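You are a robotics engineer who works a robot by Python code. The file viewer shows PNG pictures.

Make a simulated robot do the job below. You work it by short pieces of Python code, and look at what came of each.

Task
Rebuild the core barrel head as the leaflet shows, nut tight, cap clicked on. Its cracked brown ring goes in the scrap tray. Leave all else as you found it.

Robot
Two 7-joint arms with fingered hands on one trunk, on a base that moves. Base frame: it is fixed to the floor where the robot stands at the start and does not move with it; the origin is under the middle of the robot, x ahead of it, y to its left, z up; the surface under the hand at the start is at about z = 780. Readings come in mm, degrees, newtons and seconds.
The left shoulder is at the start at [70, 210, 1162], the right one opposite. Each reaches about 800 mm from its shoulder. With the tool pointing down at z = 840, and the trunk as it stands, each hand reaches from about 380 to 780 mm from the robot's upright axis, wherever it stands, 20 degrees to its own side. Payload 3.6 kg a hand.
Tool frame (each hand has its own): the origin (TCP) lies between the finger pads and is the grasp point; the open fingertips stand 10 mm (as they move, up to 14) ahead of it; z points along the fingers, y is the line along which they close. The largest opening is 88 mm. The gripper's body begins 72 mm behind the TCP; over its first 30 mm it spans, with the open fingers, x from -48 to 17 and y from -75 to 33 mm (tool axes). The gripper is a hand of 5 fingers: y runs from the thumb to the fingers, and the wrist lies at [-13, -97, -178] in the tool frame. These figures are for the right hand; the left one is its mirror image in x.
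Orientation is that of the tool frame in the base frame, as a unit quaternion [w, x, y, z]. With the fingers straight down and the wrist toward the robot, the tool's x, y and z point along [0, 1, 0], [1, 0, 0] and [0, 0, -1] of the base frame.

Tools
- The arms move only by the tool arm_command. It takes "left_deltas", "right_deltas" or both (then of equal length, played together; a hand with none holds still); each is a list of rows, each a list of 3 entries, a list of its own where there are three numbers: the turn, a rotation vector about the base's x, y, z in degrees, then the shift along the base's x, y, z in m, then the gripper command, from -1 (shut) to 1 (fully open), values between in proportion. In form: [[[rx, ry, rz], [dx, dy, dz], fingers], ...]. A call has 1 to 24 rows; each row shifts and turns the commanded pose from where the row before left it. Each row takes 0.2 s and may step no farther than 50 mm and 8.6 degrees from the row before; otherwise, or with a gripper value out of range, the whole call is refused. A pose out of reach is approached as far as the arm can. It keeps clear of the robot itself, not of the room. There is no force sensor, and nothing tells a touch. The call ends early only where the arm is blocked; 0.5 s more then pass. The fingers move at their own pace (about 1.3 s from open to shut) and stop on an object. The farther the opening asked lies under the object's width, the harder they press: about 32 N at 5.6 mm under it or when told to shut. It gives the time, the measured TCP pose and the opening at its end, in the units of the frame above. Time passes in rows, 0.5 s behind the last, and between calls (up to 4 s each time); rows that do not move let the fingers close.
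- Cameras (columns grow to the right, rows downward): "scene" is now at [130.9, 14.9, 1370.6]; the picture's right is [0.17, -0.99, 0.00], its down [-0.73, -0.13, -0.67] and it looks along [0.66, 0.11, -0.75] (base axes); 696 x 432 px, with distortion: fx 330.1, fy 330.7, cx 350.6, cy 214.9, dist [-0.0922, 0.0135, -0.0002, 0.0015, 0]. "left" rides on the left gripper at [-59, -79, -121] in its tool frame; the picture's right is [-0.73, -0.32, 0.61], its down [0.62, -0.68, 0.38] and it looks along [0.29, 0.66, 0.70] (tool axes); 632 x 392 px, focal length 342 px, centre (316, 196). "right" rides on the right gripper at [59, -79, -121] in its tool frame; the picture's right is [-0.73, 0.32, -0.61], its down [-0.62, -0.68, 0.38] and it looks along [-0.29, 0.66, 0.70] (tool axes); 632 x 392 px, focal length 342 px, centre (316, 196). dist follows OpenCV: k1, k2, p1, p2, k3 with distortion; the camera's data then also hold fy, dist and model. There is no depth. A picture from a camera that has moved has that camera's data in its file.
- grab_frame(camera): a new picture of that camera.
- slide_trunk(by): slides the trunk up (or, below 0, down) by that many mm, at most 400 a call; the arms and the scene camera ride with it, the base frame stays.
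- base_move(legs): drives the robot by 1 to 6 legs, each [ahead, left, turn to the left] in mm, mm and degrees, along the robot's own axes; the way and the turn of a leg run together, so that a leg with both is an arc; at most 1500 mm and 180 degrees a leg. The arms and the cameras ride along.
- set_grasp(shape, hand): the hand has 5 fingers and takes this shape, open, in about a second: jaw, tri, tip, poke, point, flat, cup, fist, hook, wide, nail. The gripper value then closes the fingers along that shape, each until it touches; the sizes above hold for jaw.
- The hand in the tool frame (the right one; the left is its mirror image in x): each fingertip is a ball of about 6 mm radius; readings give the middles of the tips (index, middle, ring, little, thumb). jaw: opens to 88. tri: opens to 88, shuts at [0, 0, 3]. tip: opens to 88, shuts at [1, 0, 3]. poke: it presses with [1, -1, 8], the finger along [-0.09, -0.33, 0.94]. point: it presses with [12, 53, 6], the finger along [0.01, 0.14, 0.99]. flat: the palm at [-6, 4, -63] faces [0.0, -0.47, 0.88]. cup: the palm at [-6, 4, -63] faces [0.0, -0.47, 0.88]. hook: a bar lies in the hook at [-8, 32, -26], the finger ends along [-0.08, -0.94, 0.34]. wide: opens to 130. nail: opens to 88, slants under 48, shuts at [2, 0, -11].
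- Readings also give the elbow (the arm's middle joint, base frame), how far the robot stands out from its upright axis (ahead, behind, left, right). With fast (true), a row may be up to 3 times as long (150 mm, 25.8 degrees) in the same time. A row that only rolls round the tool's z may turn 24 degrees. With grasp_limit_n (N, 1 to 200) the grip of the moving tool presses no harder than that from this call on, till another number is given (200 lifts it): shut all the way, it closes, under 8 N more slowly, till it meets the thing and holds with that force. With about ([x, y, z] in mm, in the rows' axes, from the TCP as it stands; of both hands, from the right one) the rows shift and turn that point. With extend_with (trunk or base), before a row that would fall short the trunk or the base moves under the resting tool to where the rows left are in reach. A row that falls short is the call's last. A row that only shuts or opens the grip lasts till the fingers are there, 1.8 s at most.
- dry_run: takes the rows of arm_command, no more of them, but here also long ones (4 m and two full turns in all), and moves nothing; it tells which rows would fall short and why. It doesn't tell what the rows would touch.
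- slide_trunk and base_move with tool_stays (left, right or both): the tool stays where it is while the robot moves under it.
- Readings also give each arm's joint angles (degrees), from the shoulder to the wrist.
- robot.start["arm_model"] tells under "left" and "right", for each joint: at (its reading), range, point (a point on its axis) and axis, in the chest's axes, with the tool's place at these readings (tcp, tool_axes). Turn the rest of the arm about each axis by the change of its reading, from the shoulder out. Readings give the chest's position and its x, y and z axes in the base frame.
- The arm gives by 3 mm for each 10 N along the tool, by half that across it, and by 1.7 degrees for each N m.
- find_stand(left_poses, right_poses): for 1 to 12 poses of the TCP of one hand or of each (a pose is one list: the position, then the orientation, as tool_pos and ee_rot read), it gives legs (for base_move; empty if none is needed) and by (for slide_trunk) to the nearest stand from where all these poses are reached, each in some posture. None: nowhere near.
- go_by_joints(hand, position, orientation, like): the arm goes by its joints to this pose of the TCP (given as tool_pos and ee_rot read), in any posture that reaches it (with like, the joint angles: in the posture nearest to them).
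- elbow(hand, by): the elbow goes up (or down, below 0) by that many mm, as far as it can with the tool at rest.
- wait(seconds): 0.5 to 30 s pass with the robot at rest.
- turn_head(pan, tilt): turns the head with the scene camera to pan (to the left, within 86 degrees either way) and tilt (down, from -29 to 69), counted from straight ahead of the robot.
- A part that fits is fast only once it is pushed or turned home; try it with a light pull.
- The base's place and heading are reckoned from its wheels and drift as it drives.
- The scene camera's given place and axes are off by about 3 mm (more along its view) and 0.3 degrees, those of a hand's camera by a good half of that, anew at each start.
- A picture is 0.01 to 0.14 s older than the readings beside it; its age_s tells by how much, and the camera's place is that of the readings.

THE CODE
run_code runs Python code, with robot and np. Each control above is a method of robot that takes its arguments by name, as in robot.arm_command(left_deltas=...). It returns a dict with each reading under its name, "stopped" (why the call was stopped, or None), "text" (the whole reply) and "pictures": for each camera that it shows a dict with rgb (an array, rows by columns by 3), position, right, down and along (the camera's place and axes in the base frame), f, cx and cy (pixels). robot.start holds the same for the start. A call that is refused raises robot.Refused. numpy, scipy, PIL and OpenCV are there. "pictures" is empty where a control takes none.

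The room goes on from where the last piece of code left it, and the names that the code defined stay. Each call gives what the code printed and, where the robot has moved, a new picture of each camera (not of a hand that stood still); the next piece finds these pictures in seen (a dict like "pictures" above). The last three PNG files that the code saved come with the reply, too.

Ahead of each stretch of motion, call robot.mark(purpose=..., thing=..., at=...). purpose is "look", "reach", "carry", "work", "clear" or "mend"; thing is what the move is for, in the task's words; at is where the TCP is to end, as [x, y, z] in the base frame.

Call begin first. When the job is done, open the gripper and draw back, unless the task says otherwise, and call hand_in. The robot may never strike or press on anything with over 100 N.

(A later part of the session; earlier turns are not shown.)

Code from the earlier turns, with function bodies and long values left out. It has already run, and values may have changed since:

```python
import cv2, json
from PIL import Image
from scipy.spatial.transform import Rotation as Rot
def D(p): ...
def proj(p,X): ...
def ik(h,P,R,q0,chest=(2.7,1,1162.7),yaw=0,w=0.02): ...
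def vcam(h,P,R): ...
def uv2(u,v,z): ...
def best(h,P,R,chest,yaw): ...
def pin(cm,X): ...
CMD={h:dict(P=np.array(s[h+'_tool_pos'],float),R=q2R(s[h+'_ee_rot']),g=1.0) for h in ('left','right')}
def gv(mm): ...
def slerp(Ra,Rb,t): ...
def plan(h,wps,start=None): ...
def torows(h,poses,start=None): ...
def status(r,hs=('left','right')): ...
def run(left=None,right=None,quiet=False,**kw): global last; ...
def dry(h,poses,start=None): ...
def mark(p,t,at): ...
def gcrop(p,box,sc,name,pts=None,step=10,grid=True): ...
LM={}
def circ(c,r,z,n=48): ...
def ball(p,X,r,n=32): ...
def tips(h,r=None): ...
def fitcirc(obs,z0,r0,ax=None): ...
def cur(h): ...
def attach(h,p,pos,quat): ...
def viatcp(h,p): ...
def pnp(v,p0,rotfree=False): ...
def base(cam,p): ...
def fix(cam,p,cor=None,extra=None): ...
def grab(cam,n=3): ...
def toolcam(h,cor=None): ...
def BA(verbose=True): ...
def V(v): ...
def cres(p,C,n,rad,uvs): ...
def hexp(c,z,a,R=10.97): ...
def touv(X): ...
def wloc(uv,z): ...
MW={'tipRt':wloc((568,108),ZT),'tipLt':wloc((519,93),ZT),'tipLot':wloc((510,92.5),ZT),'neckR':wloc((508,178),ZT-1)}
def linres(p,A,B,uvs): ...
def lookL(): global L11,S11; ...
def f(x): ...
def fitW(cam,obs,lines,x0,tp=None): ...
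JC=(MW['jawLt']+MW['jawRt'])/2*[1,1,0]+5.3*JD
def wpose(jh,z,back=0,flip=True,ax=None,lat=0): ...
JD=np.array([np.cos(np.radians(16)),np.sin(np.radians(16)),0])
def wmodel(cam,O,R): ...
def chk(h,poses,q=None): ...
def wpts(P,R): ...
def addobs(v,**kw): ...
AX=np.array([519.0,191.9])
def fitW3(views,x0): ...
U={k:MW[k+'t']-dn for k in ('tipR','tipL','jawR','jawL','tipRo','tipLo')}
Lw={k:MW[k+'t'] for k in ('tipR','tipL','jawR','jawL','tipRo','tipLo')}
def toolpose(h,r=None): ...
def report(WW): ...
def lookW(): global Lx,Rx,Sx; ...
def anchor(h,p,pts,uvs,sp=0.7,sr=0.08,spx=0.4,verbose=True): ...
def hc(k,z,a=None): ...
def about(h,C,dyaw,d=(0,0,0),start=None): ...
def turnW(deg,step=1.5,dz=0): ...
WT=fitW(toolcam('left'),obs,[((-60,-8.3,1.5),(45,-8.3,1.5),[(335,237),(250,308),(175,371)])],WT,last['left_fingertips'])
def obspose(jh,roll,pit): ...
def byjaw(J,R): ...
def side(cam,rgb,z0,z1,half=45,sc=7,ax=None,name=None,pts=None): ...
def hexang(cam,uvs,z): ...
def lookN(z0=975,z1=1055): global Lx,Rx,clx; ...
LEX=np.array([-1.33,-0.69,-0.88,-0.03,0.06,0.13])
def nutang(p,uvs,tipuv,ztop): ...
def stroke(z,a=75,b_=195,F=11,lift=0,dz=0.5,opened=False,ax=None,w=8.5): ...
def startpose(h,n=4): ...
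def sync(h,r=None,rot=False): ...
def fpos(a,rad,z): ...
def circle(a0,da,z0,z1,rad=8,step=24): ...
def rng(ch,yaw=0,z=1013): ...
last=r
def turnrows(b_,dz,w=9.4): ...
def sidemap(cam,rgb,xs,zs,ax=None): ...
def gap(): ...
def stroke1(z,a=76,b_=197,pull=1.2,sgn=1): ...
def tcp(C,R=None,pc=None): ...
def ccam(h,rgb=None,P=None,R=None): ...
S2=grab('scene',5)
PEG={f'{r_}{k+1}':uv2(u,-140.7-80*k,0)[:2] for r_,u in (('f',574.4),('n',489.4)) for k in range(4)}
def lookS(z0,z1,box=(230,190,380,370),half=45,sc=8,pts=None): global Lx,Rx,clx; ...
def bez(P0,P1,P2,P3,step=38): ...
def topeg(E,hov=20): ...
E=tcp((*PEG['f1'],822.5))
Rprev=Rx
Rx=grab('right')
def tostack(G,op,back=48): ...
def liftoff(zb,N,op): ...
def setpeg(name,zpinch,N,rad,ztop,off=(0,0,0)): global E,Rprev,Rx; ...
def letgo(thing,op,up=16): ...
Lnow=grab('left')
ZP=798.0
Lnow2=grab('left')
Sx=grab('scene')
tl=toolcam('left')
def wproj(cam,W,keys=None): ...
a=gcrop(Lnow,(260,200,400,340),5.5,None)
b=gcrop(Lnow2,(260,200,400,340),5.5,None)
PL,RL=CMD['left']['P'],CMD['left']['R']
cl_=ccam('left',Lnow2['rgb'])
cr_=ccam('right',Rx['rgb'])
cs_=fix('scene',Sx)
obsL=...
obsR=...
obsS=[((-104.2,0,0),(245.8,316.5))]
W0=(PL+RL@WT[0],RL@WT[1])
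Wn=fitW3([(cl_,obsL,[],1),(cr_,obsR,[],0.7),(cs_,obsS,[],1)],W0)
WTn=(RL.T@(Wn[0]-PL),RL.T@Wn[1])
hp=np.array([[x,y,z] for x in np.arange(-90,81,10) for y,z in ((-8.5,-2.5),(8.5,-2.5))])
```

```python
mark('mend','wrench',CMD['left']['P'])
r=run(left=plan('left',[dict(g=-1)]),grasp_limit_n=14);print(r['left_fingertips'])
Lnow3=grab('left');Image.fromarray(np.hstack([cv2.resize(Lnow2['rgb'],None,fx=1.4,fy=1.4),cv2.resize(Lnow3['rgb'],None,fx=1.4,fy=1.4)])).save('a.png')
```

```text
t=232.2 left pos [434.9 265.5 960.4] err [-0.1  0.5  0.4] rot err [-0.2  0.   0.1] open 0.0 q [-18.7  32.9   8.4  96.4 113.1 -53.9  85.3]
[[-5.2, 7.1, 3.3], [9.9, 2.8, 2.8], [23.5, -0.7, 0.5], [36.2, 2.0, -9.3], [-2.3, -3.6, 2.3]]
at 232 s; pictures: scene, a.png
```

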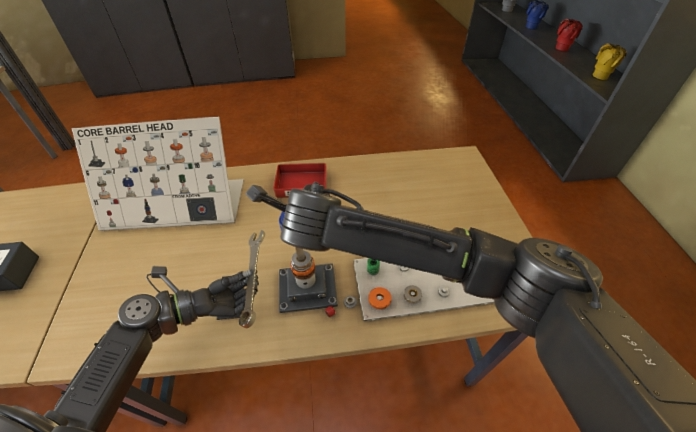

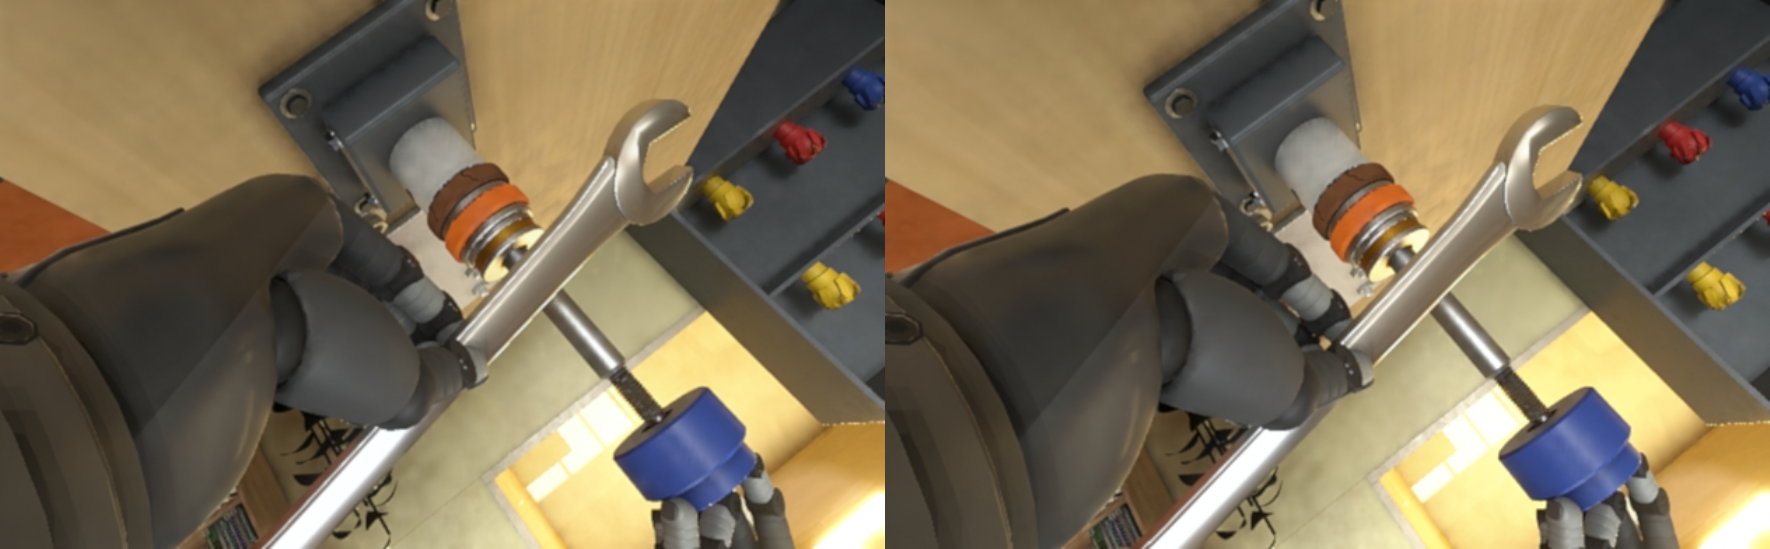

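```python
def setpeg(name,zpinch,N,rad,ztop,off=(0,0,0),up=0):
    global Rprev,Rx,E
    E=tcp((*PEG[name],zpinch))+off
    pre=plan('right',[dict(d=(0,0,up),v=10)]) if up else []
    st=dict(P=pre[-1][0],R=pre[-1][1],g=-1) if up else CMD['right']
    P0=st['P'];H=E+[0,0,20];d=H-P0;d[2]=0
    pr=pre+plan('right',[dict(P=p,v=50) for p in bez(P0,P0+0.6*d+[0,0,3],H+[0,0,min(120,0.55*(P0[2]-H[2]))],H)]+[dict(P=E+[0,0,12],v=8),dict(P=E,v=4)],st)
    r=run(right=pr,grasp_limit_n=N);print(len(pr),sync('right'),r['right_fingertips'],'L',r['left_fingertips'])
    Rprev=Rx;Rx=grab('right');c=ccam('right')
    Image.fromarray(np.hstack([gcrop(Rprev,(220,190,380,370),5,None),gcrop(Rx,(220,190,380,370),5,None,[proj(c,circ(PEG[name],4.5,807,24)),proj(c,circ(PEG[name],rad,ztop))])])).save('a.png')
mark('carry','blue housing',tcp((*PEG['f2'],ZP+30)))
setpeg('f2',ZP+30,12,22,ZP+35.5,up=10)
```

```text
t=235.9 right pos [612.9 -43.7 832.4] err [-0.9 -1.   2. ] rot err [-0.  -0.1 -0.1] open 38.0 q [ 50.8  21.3 -87.8  63.   12.5 -27.1 111.1]
16 [ 0.3 -0.3 -0. ] [[0.1, 25.3, 2.8], [-7.3, -2.1, -50.0], [-21.5, -3.3, -54.2], [-30.1, -5.3, -58.6], [-0.3, -25.4, 2.4]] L [[-5.6, 6.1, 2.1], [9.9, 2.8, 2.8], [23.4, 0.6, 0.6], [36.2, 2.0, -9.3], [0.3, -3.2, 1.6]]
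at 236 s; pictures: scene, right, a.png
```

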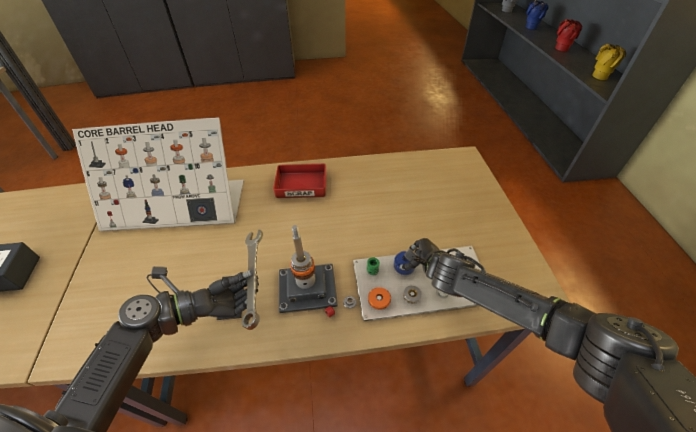

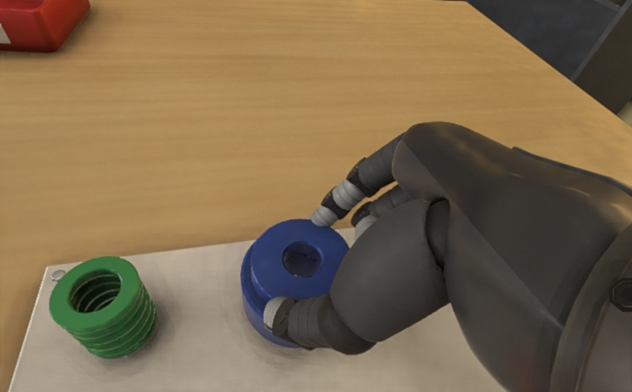

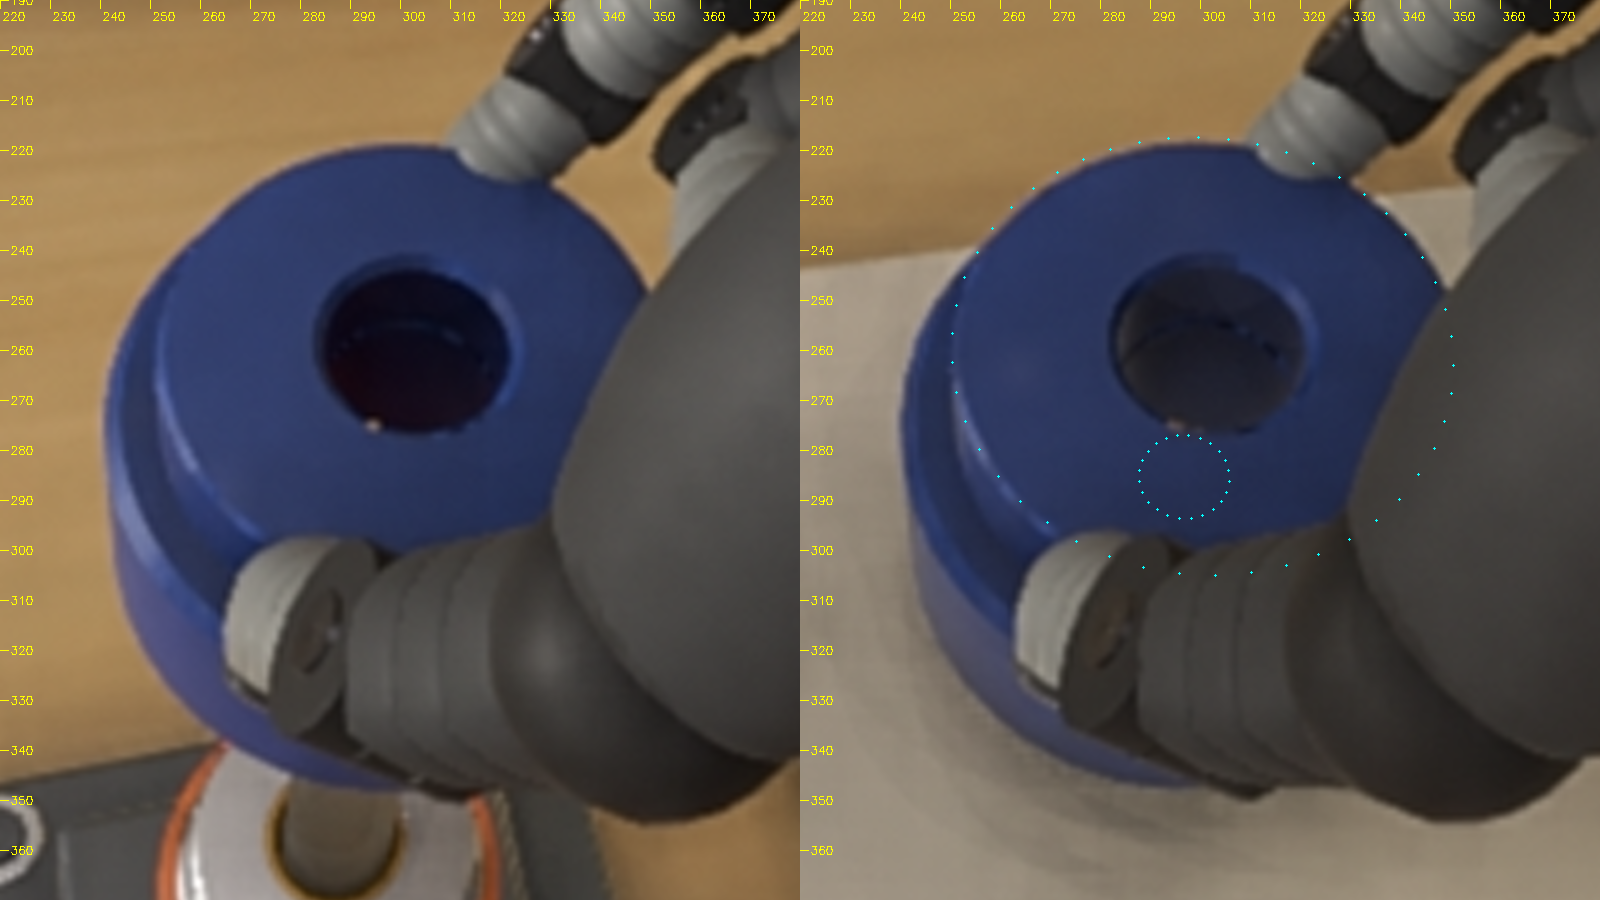

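```python
Lx=grab('left',6);clx=fix('left',Lx,extra=LEX);print(clx['position'])
cl2=anchor('left',Lx,np.array([LM['stip']]),proj(clx,np.array([LM['stip']]))+0,verbose=False)
rings=[circ(AX,21,911.5-1.2,72),circ(AX,21,897.5-1.2,72),circ(AX,26.5,890-1.2,72)]
a=side(clx,Lx['rgb'],840,930,38,10);b=side(clx,Lx['rgb'],840,930,38,10,pts=rings)
Image.fromarray(np.hstack([a,b])).save('a.png')
```

```text
[390.1 416.  991.4]
at 236 s; pictures: a.png
```

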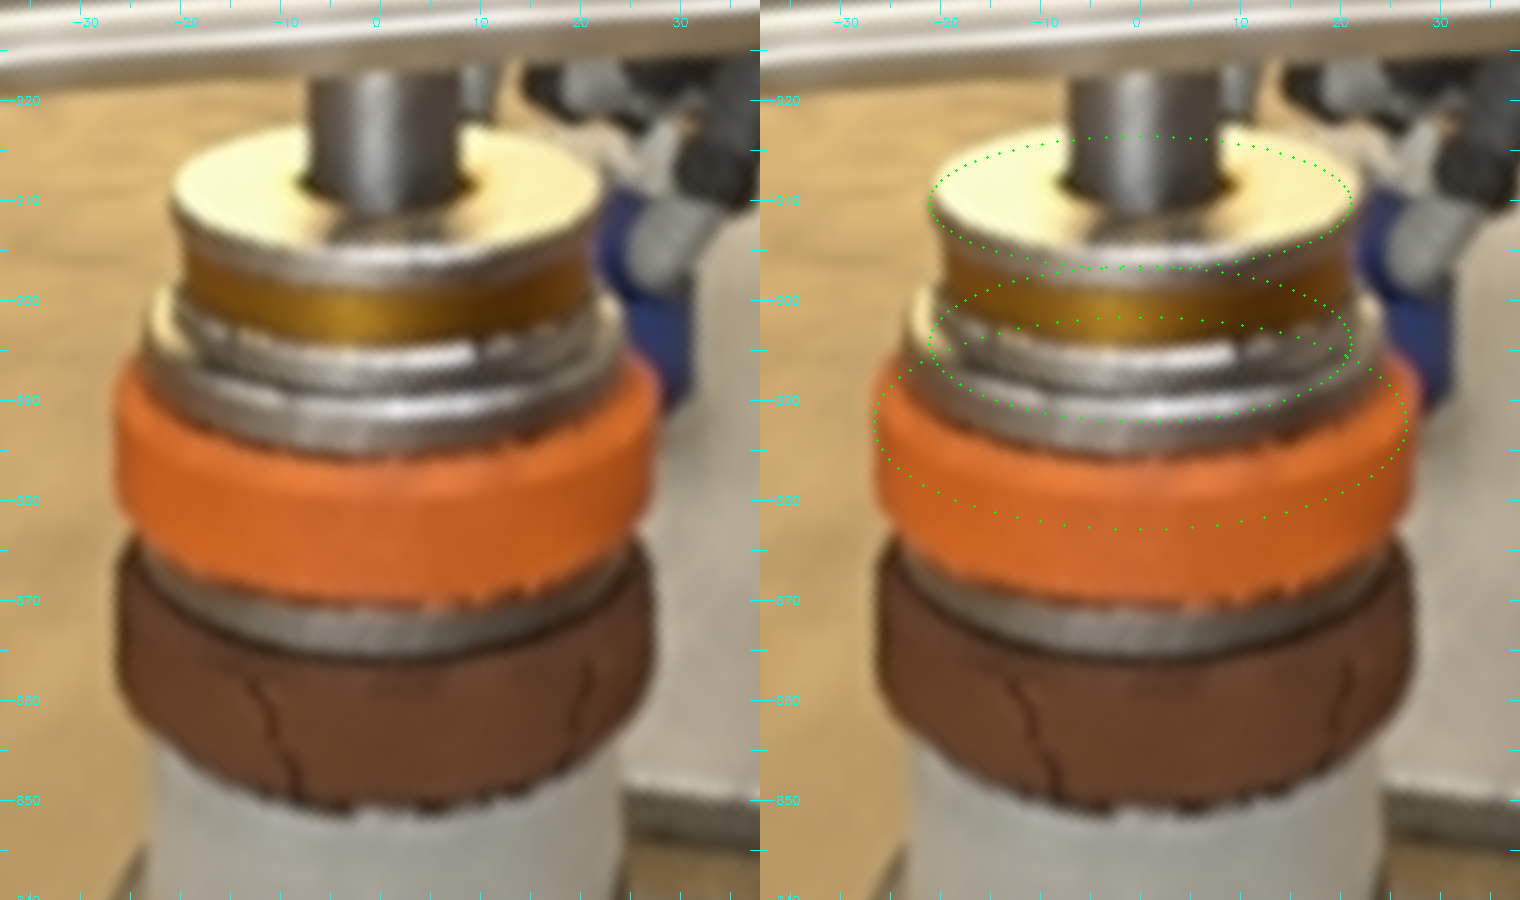

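```python
letgo('blue housing',60,up=14)
G=tcp((*AX,907.2));mark('reach','lower bearing',G)
pr=plan('right',tostack(G,56));print(len(pr));r=run(right=pr);print(sync('right'),r['right_fingertips'],'L',r['left_fingertips'])
lookS(860,965,box=(220,190,380,380))
```

```text
11
t=240.6 right pos [517.4 190.1 909. ] err [-1.5 -0.1 -0.6] rot err [-0.  -0.1 -0.1] open 58.5 q [ 51.2  -3.4 -88.3  71.2   6.  -59.6 119.6]
[-0.1  0.2 -0.6] [[0.3, 33.7, 3.9], [-7.7, -3.2, -39.1], [-21.8, -6.1, -45.9], [-31.0, -6.6, -52.5], [0.1, -35.6, 2.7]] L [[-1.2, 5.9, 3.2], [9.9, 2.8, 2.8], [22.8, -0.1, 0.3], [36.2, 2.0, -9.3], [1.2, -3.3, 1.6]]
at 241 s; pictures: scene, right, a.png
```

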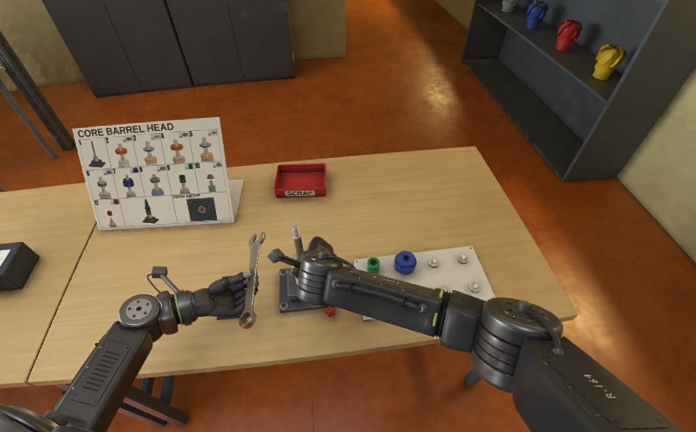

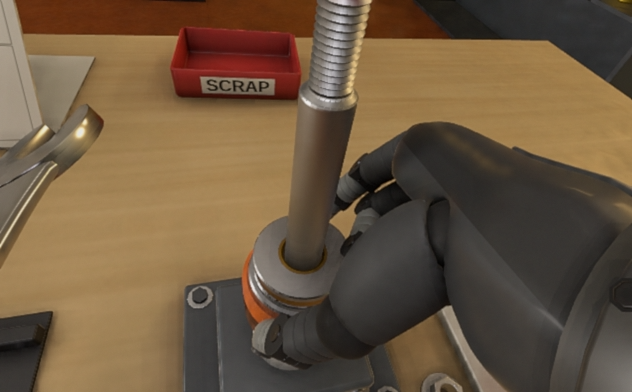

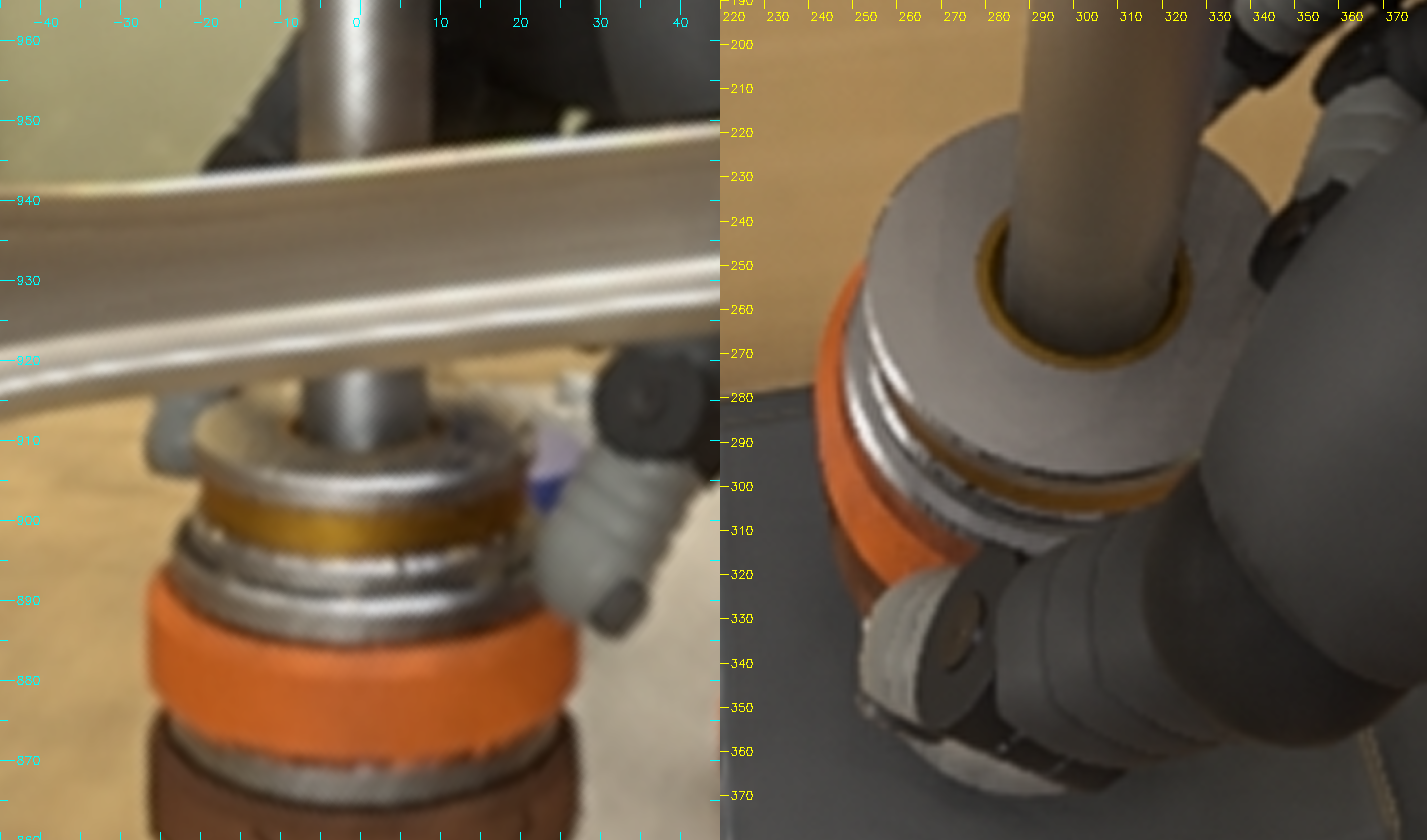

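```python
Lnow4=grab('left');Sx2=grab('scene')
Image.fromarray(np.hstack([gcrop(p,(230,60,520,340),2.2,None,grid=False) for p in (Lnow2,Lnow3,Lnow4)])).save('a.png')
Image.fromarray(np.hstack([gcrop(p,(200,215,290,345),6,None) for p in (Sx,Sx2)])).save('b.png')
print(last['text'])
```

```text
time_s: 240.6
left_tool_pos: [434.5, 265.4, 960.6]
left_ee_rot: [-0.287, 0.152, -0.532, 0.782]
left_opening: 0.0
left_shape: jaw
left_fingertips: [[-1.2, 5.9, 3.2], [9.9, 2.8, 2.8], [22.8, -0.1, 0.3], [36.2, 2.0, -9.3], [1.2, -3.3, 1.6]]
left_joint angles: [-18.5, 32.8, 8.3, 96.2, 113.1, -53.9, 85.2]
left_elbow: [17.6, 379.1, 1051.2]
right_tool_pos: [517.4, 190.1, 909.0]
right_ee_rot: [-0.172, 0.761, 0.583, 0.226]
right_opening: 58.5
right_shape: tip
right_fingertips: [[0.3, 33.7, 3.9], [-7.7, -3.2, -39.1], [-21.8, -6.1, -45.9], [-31.0, -6.6, -52.5], [0.1, -35.6, 2.7]]
right_joint angles: [51.2, -3.4, -88.3, 71.2, 6.0, -59.6, 119.6]
right_elbow: [307.8, -164.8, 1110.2]
right joints allow a turn about the tool's z of: [40.0, -130.0]
trunk travel left (down, up): [-837.0, 103.0]
robot x, y, heading: [0.3, 0.3, -0.1]
stands out: [562.0, 267.0, 472.0, 267.0]
chest position: [2.8, 1.8, 1300.5]
chest axes: [[1.0, 0.0, -0.002], [0.0, 1.0, -0.0017], [0.002, 0.0017, 1.0]]
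head pan, tilt: [9.7, 48.0]
at 241 s; pictures: a.png, b.png
```

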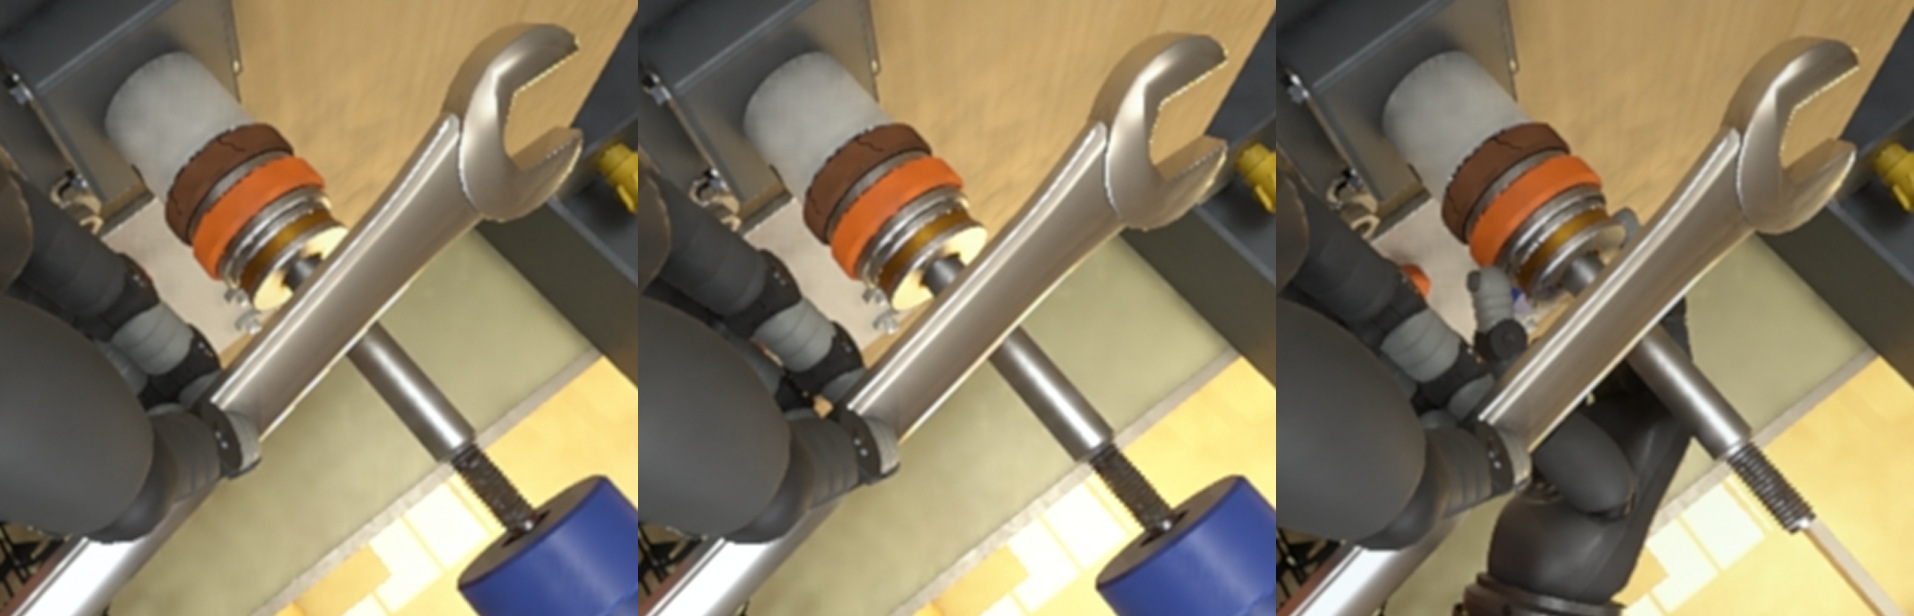

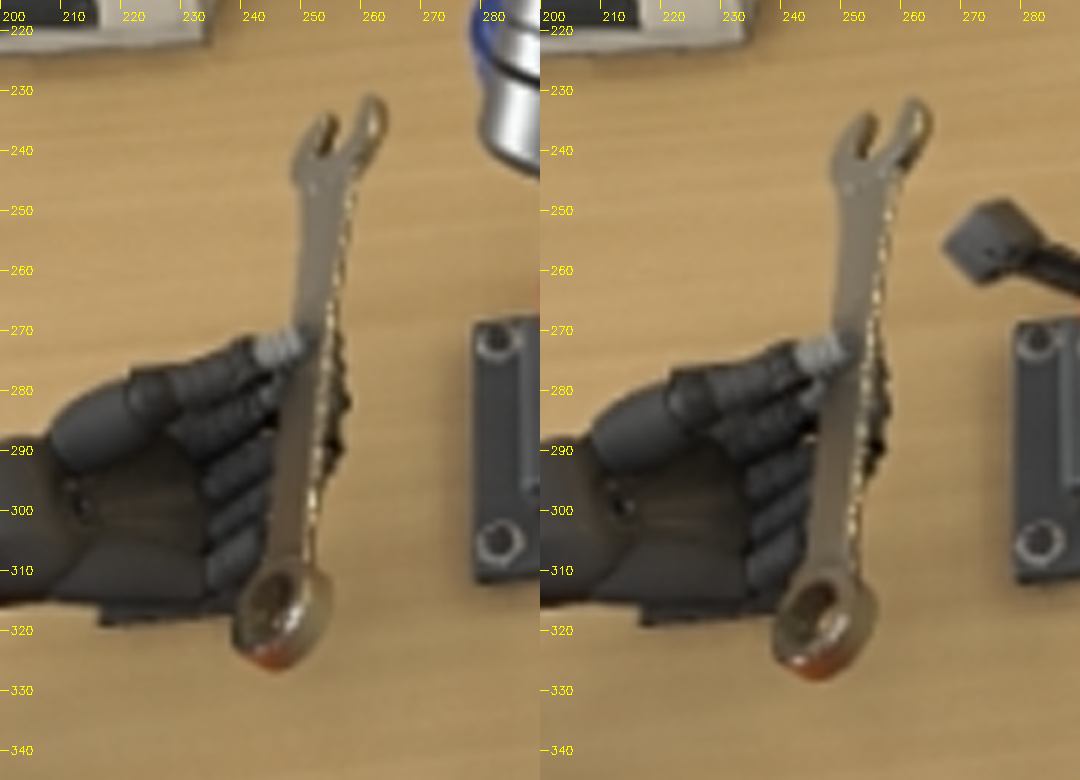

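```python
mark('mend','wrench',CMD['left']['P'])
r=run(left=plan('left',[dict(g=-1)]),grasp_limit_n=9);print(r['left_fingertips'])
Lnow5=grab('left')
mark('carry','lower bearing',tcp((*PEG['f3'],ZP+7.5)))
liftoff(899.6,10,46);print(last['left_fingertips']);lookS(985,1070);Lnow6=Lx
Image.fromarray(np.hstack([gcrop(p,(230,60,520,340),2.2,None,grid=False) for p in (Lnow4,Lnow5,Lnow6)])).save('b.png')
```

```text
t=241.3 left pos [434.6 265.5 960.5] err [-0.4  0.5  0.5] rot err [-0.1 -0.1 -0. ] open 0.1 q [-18.5  32.8   8.3  96.1 113.1 -53.9  85.2]
[[-4.6, 6.3, 4.0], [8.6, 4.3, 2.4], [24.7, 2.5, -0.1], [36.2, 2.0, -9.3], [0.5, -5.5, 1.3]]
t=245.4 right pos [ 519.2  191.8 1040.3] err [ 0.3  1.6 -0.7] rot err [-0.  -0.1 -0.1] open 32.6 q [ 61.2  -1.1 -80.3  87.6  17.2 -76.2 113. ]
11 [ 0.2 -0.3  0.4] [[0.1, 21.3, 3.4], [-7.3, -1.7, -48.7], [-20.9, -5.5, -54.7], [-31.0, -5.1, -58.8], [-0.4, -24.5, 3.0]]
[[-6.0, 5.7, 2.7], [7.7, 3.9, 1.9], [23.7, 1.4, -0.1], [36.2, 2.0, -9.3], [-0.4, -5.3, 2.4]]
at 245 s; pictures: scene, right, a.png, b.png
```

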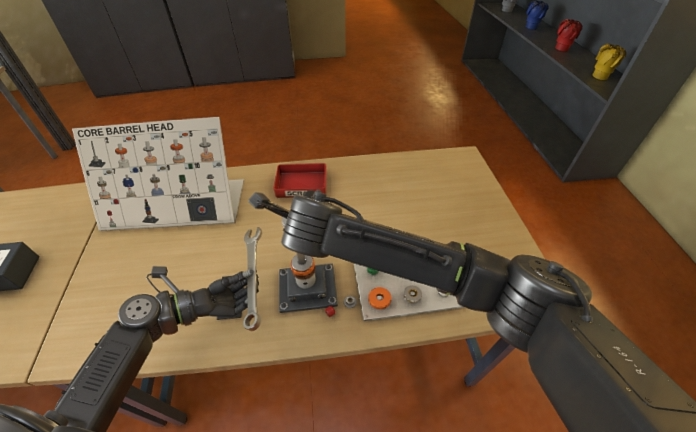

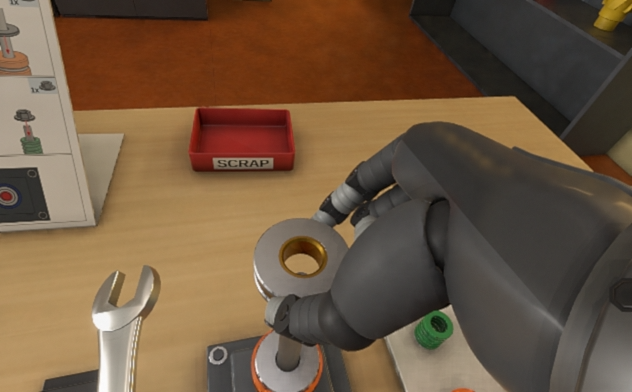

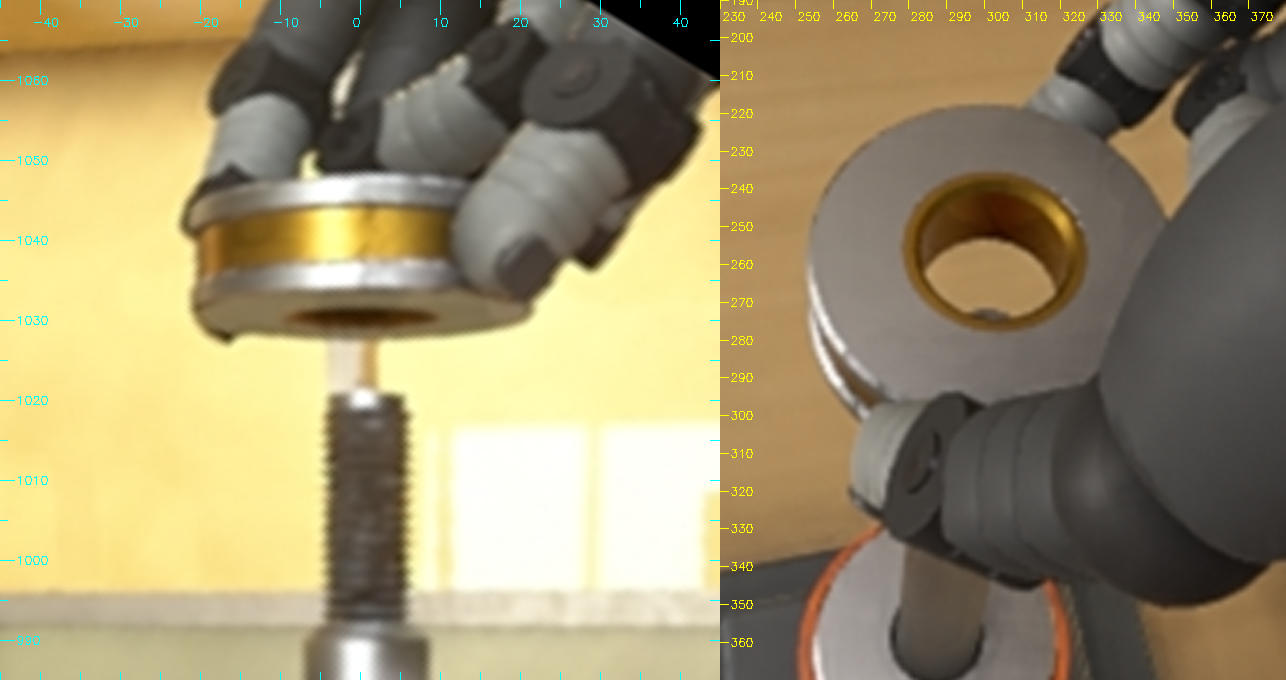

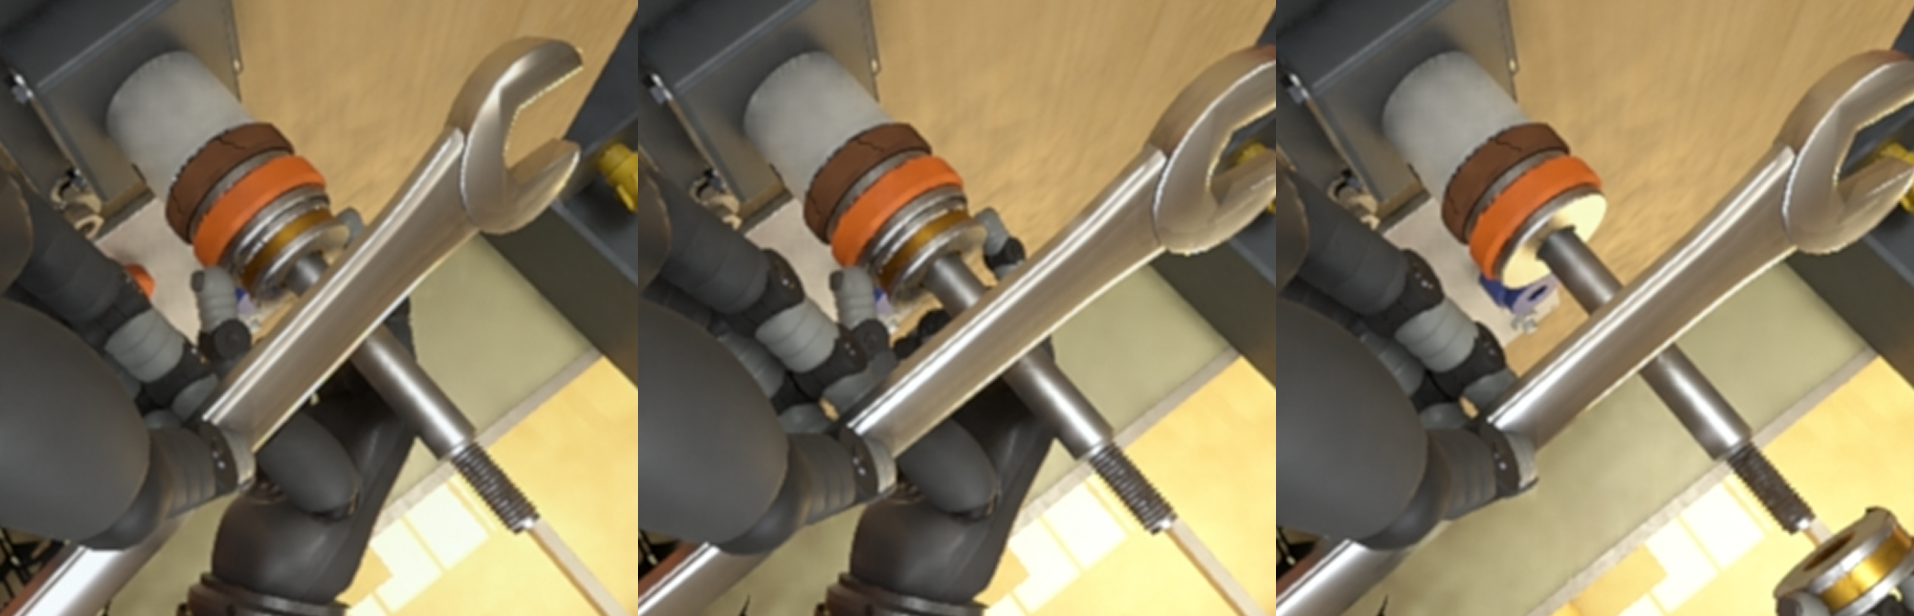

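```python
setpeg('f3',ZP+7,10,21,ZP+13.3)
```

```text
t=250.0 right pos [ 637.1 -117.6  807.2] err [-0.4  1.5 -0.2] rot err [-0.  -0.1 -0.1] open 32.6 q [ 47.9  23.1 -81.2  50.6  29.1 -14.6  88.1]
17 [ 0.1 -0.   0. ] [[0.1, 21.3, 3.4], [-7.3, -1.7, -48.7], [-20.9, -5.5, -54.7], [-31.0, -5.1, -58.8], [-0.4, -24.5, 3.0]] L [[-3.7, 5.7, 3.3], [9.7, 4.6, 3.1], [23.7, 1.4, -0.1], [36.2, 2.0, -9.3], [-0.4, -5.3, 2.4]]
at 250 s; pictures: scene, right, a.png
```

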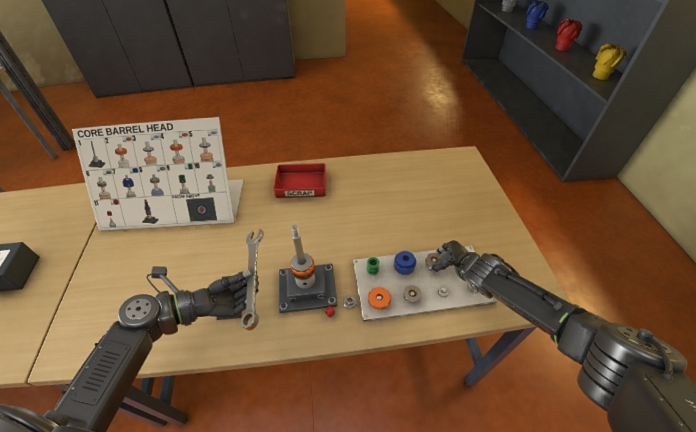

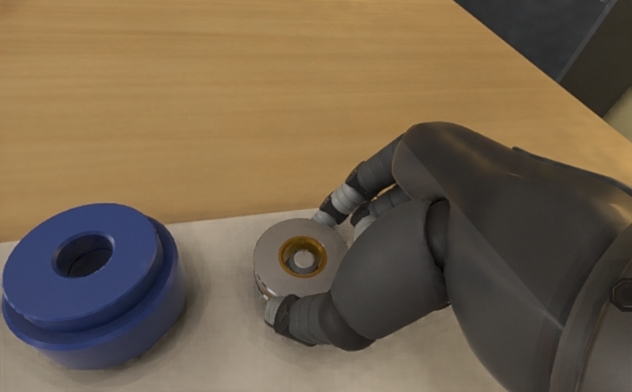

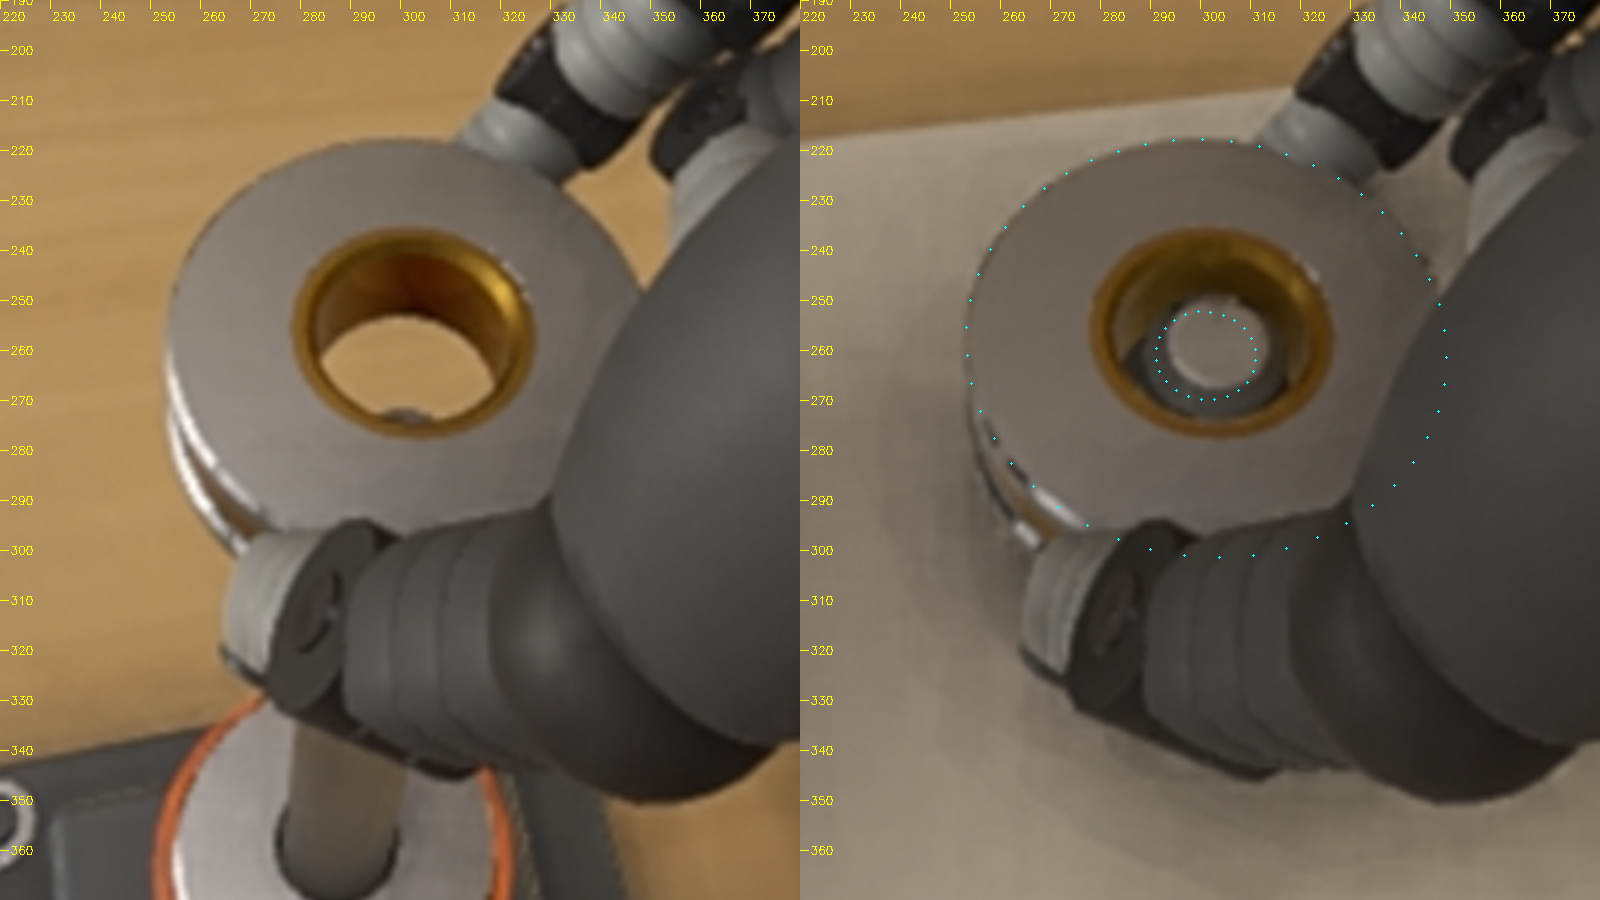

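```python
WL=[]
def wlog():
    global Lx
    WL.append((last['time_s'],Lx['rgb'].copy(),np.array(last['left_fingertips'])))
    Image.fromarray(np.hstack([gcrop(dict(rgb=w[1]),(260,60,550,340),1.6,None,grid=False) for w in ([WL[0]]+WL[1:][-3:])])).save('b.png')
WL.append((0,Lnow6['rgb'],None))
letgo('lower bearing',56)
G=tcp((*AX,888.6));mark('reach','orange ring with its washer',G)
pr=plan('right',tostack(G,68));print(len(pr));r=run(right=pr);print(sync('right'),r['right_fingertips'],'L',r['left_fingertips'])
lookS(845,950,box=(220,190,380,390));wlog()
```

```text
13
t=255.6 right pos [517.2 190.4 891.2] err [-1.7  0.2  0.2] rot err [-0.  -0.1 -0.1] open 70.8 q [ 45.6  -4.6 -83.   68.1   0.8 -57.4 115.5]
[ 0.2  0.4 -0.2] [[-0.1, 39.7, 2.9], [-6.6, -3.1, -40.6], [-21.2, -6.3, -46.9], [-30.5, -6.7, -51.7], [-0.4, -41.7, 3.4]] L [[-6.2, 6.3, 3.4], [9.7, 4.6, 3.1], [22.8, 4.3, 0.1], [36.2, 2.0, -9.3], [-0.4, -5.3, 2.4]]
at 256 s; pictures: scene, right, a.png, b.png
```

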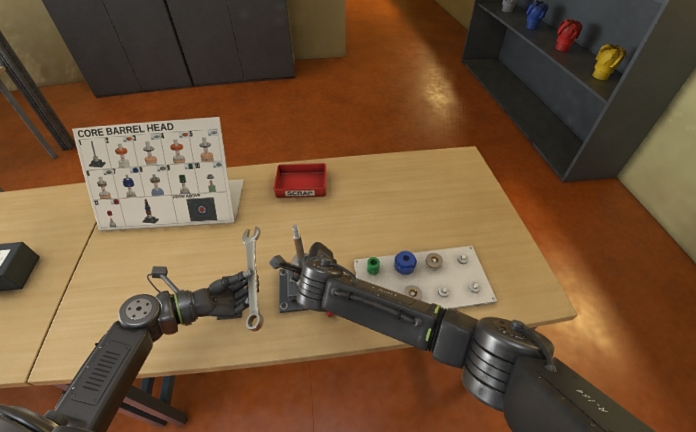

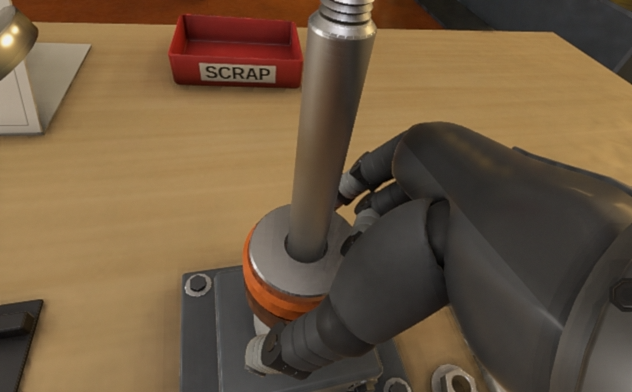

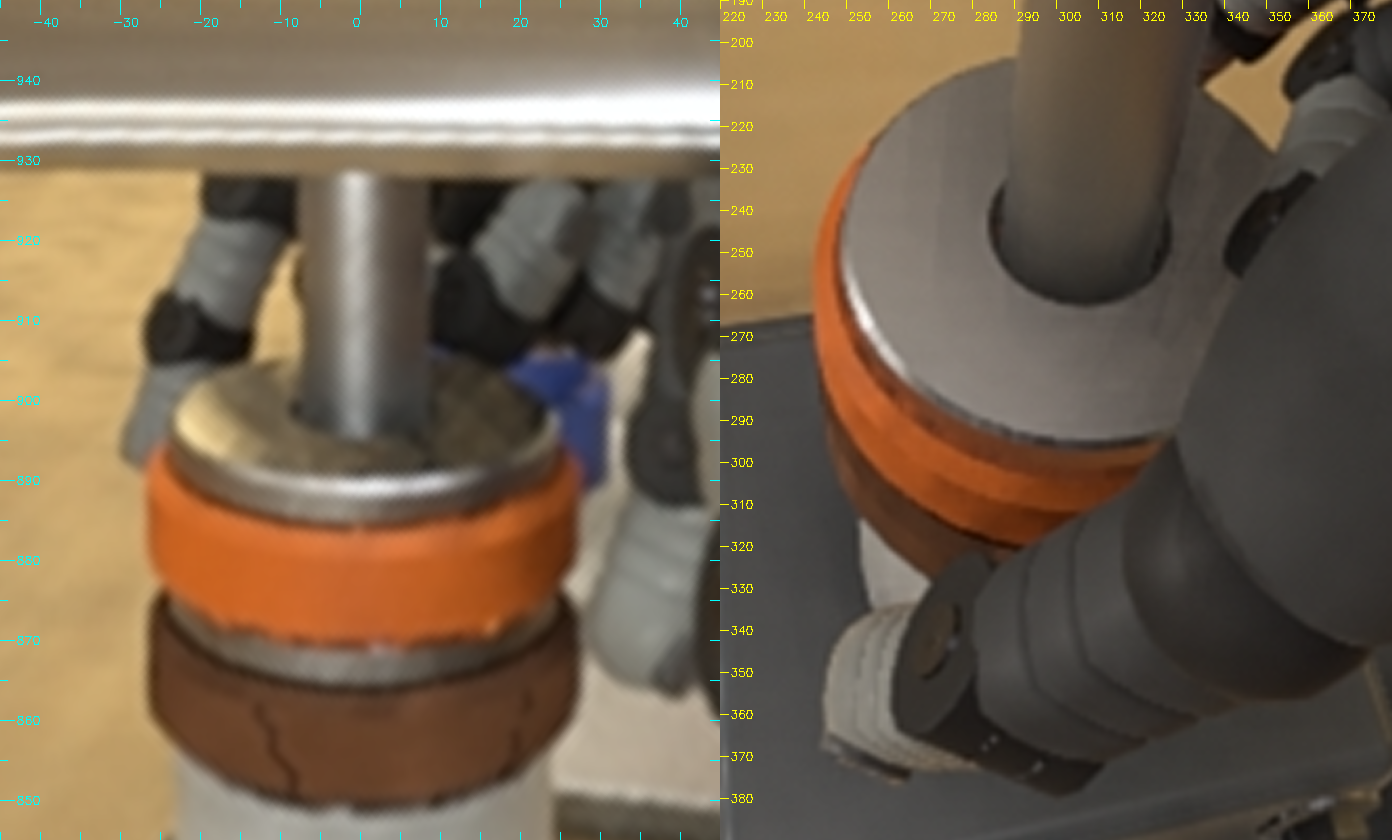

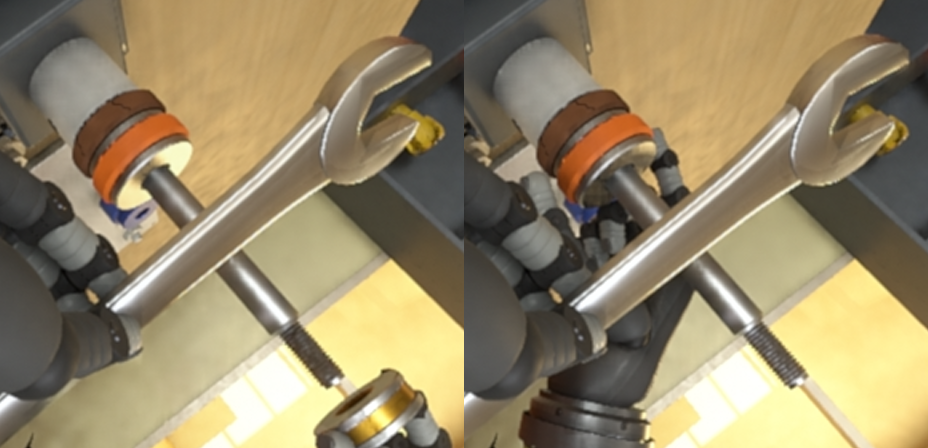

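```python
G=tcp((*AX,889.3));mark('carry','orange ring with its washer',tcp((*PEG['n3'],ZP+7.5)))
liftoff(881.2,10,58);print(last['left_fingertips']);lookS(985,1070,box=(220,190,380,390))
```

```text
t=259.6 right pos [ 519.5  191.  1041.4] err [ 0.6  0.8 -0.1] rot err [-0.1 -0.  -0.1] open 45.6 q [ 63.5  -0.6 -82.6  87.9  19.1 -75.6 115.2]
13 [-0.3 -0.   0.2] [[0.1, 28.6, 2.9], [-7.6, -1.9, -48.6], [-21.3, -5.7, -54.5], [-30.2, -5.5, -57.8], [0.3, -30.1, 3.2]]
[[-5.0, 6.2, 2.7], [9.7, 4.6, 3.1], [22.8, 4.3, 0.1], [36.2, 2.0, -9.3], [-1.3, -5.3, 2.1]]
at 260 s; pictures: scene, right, a.png
```

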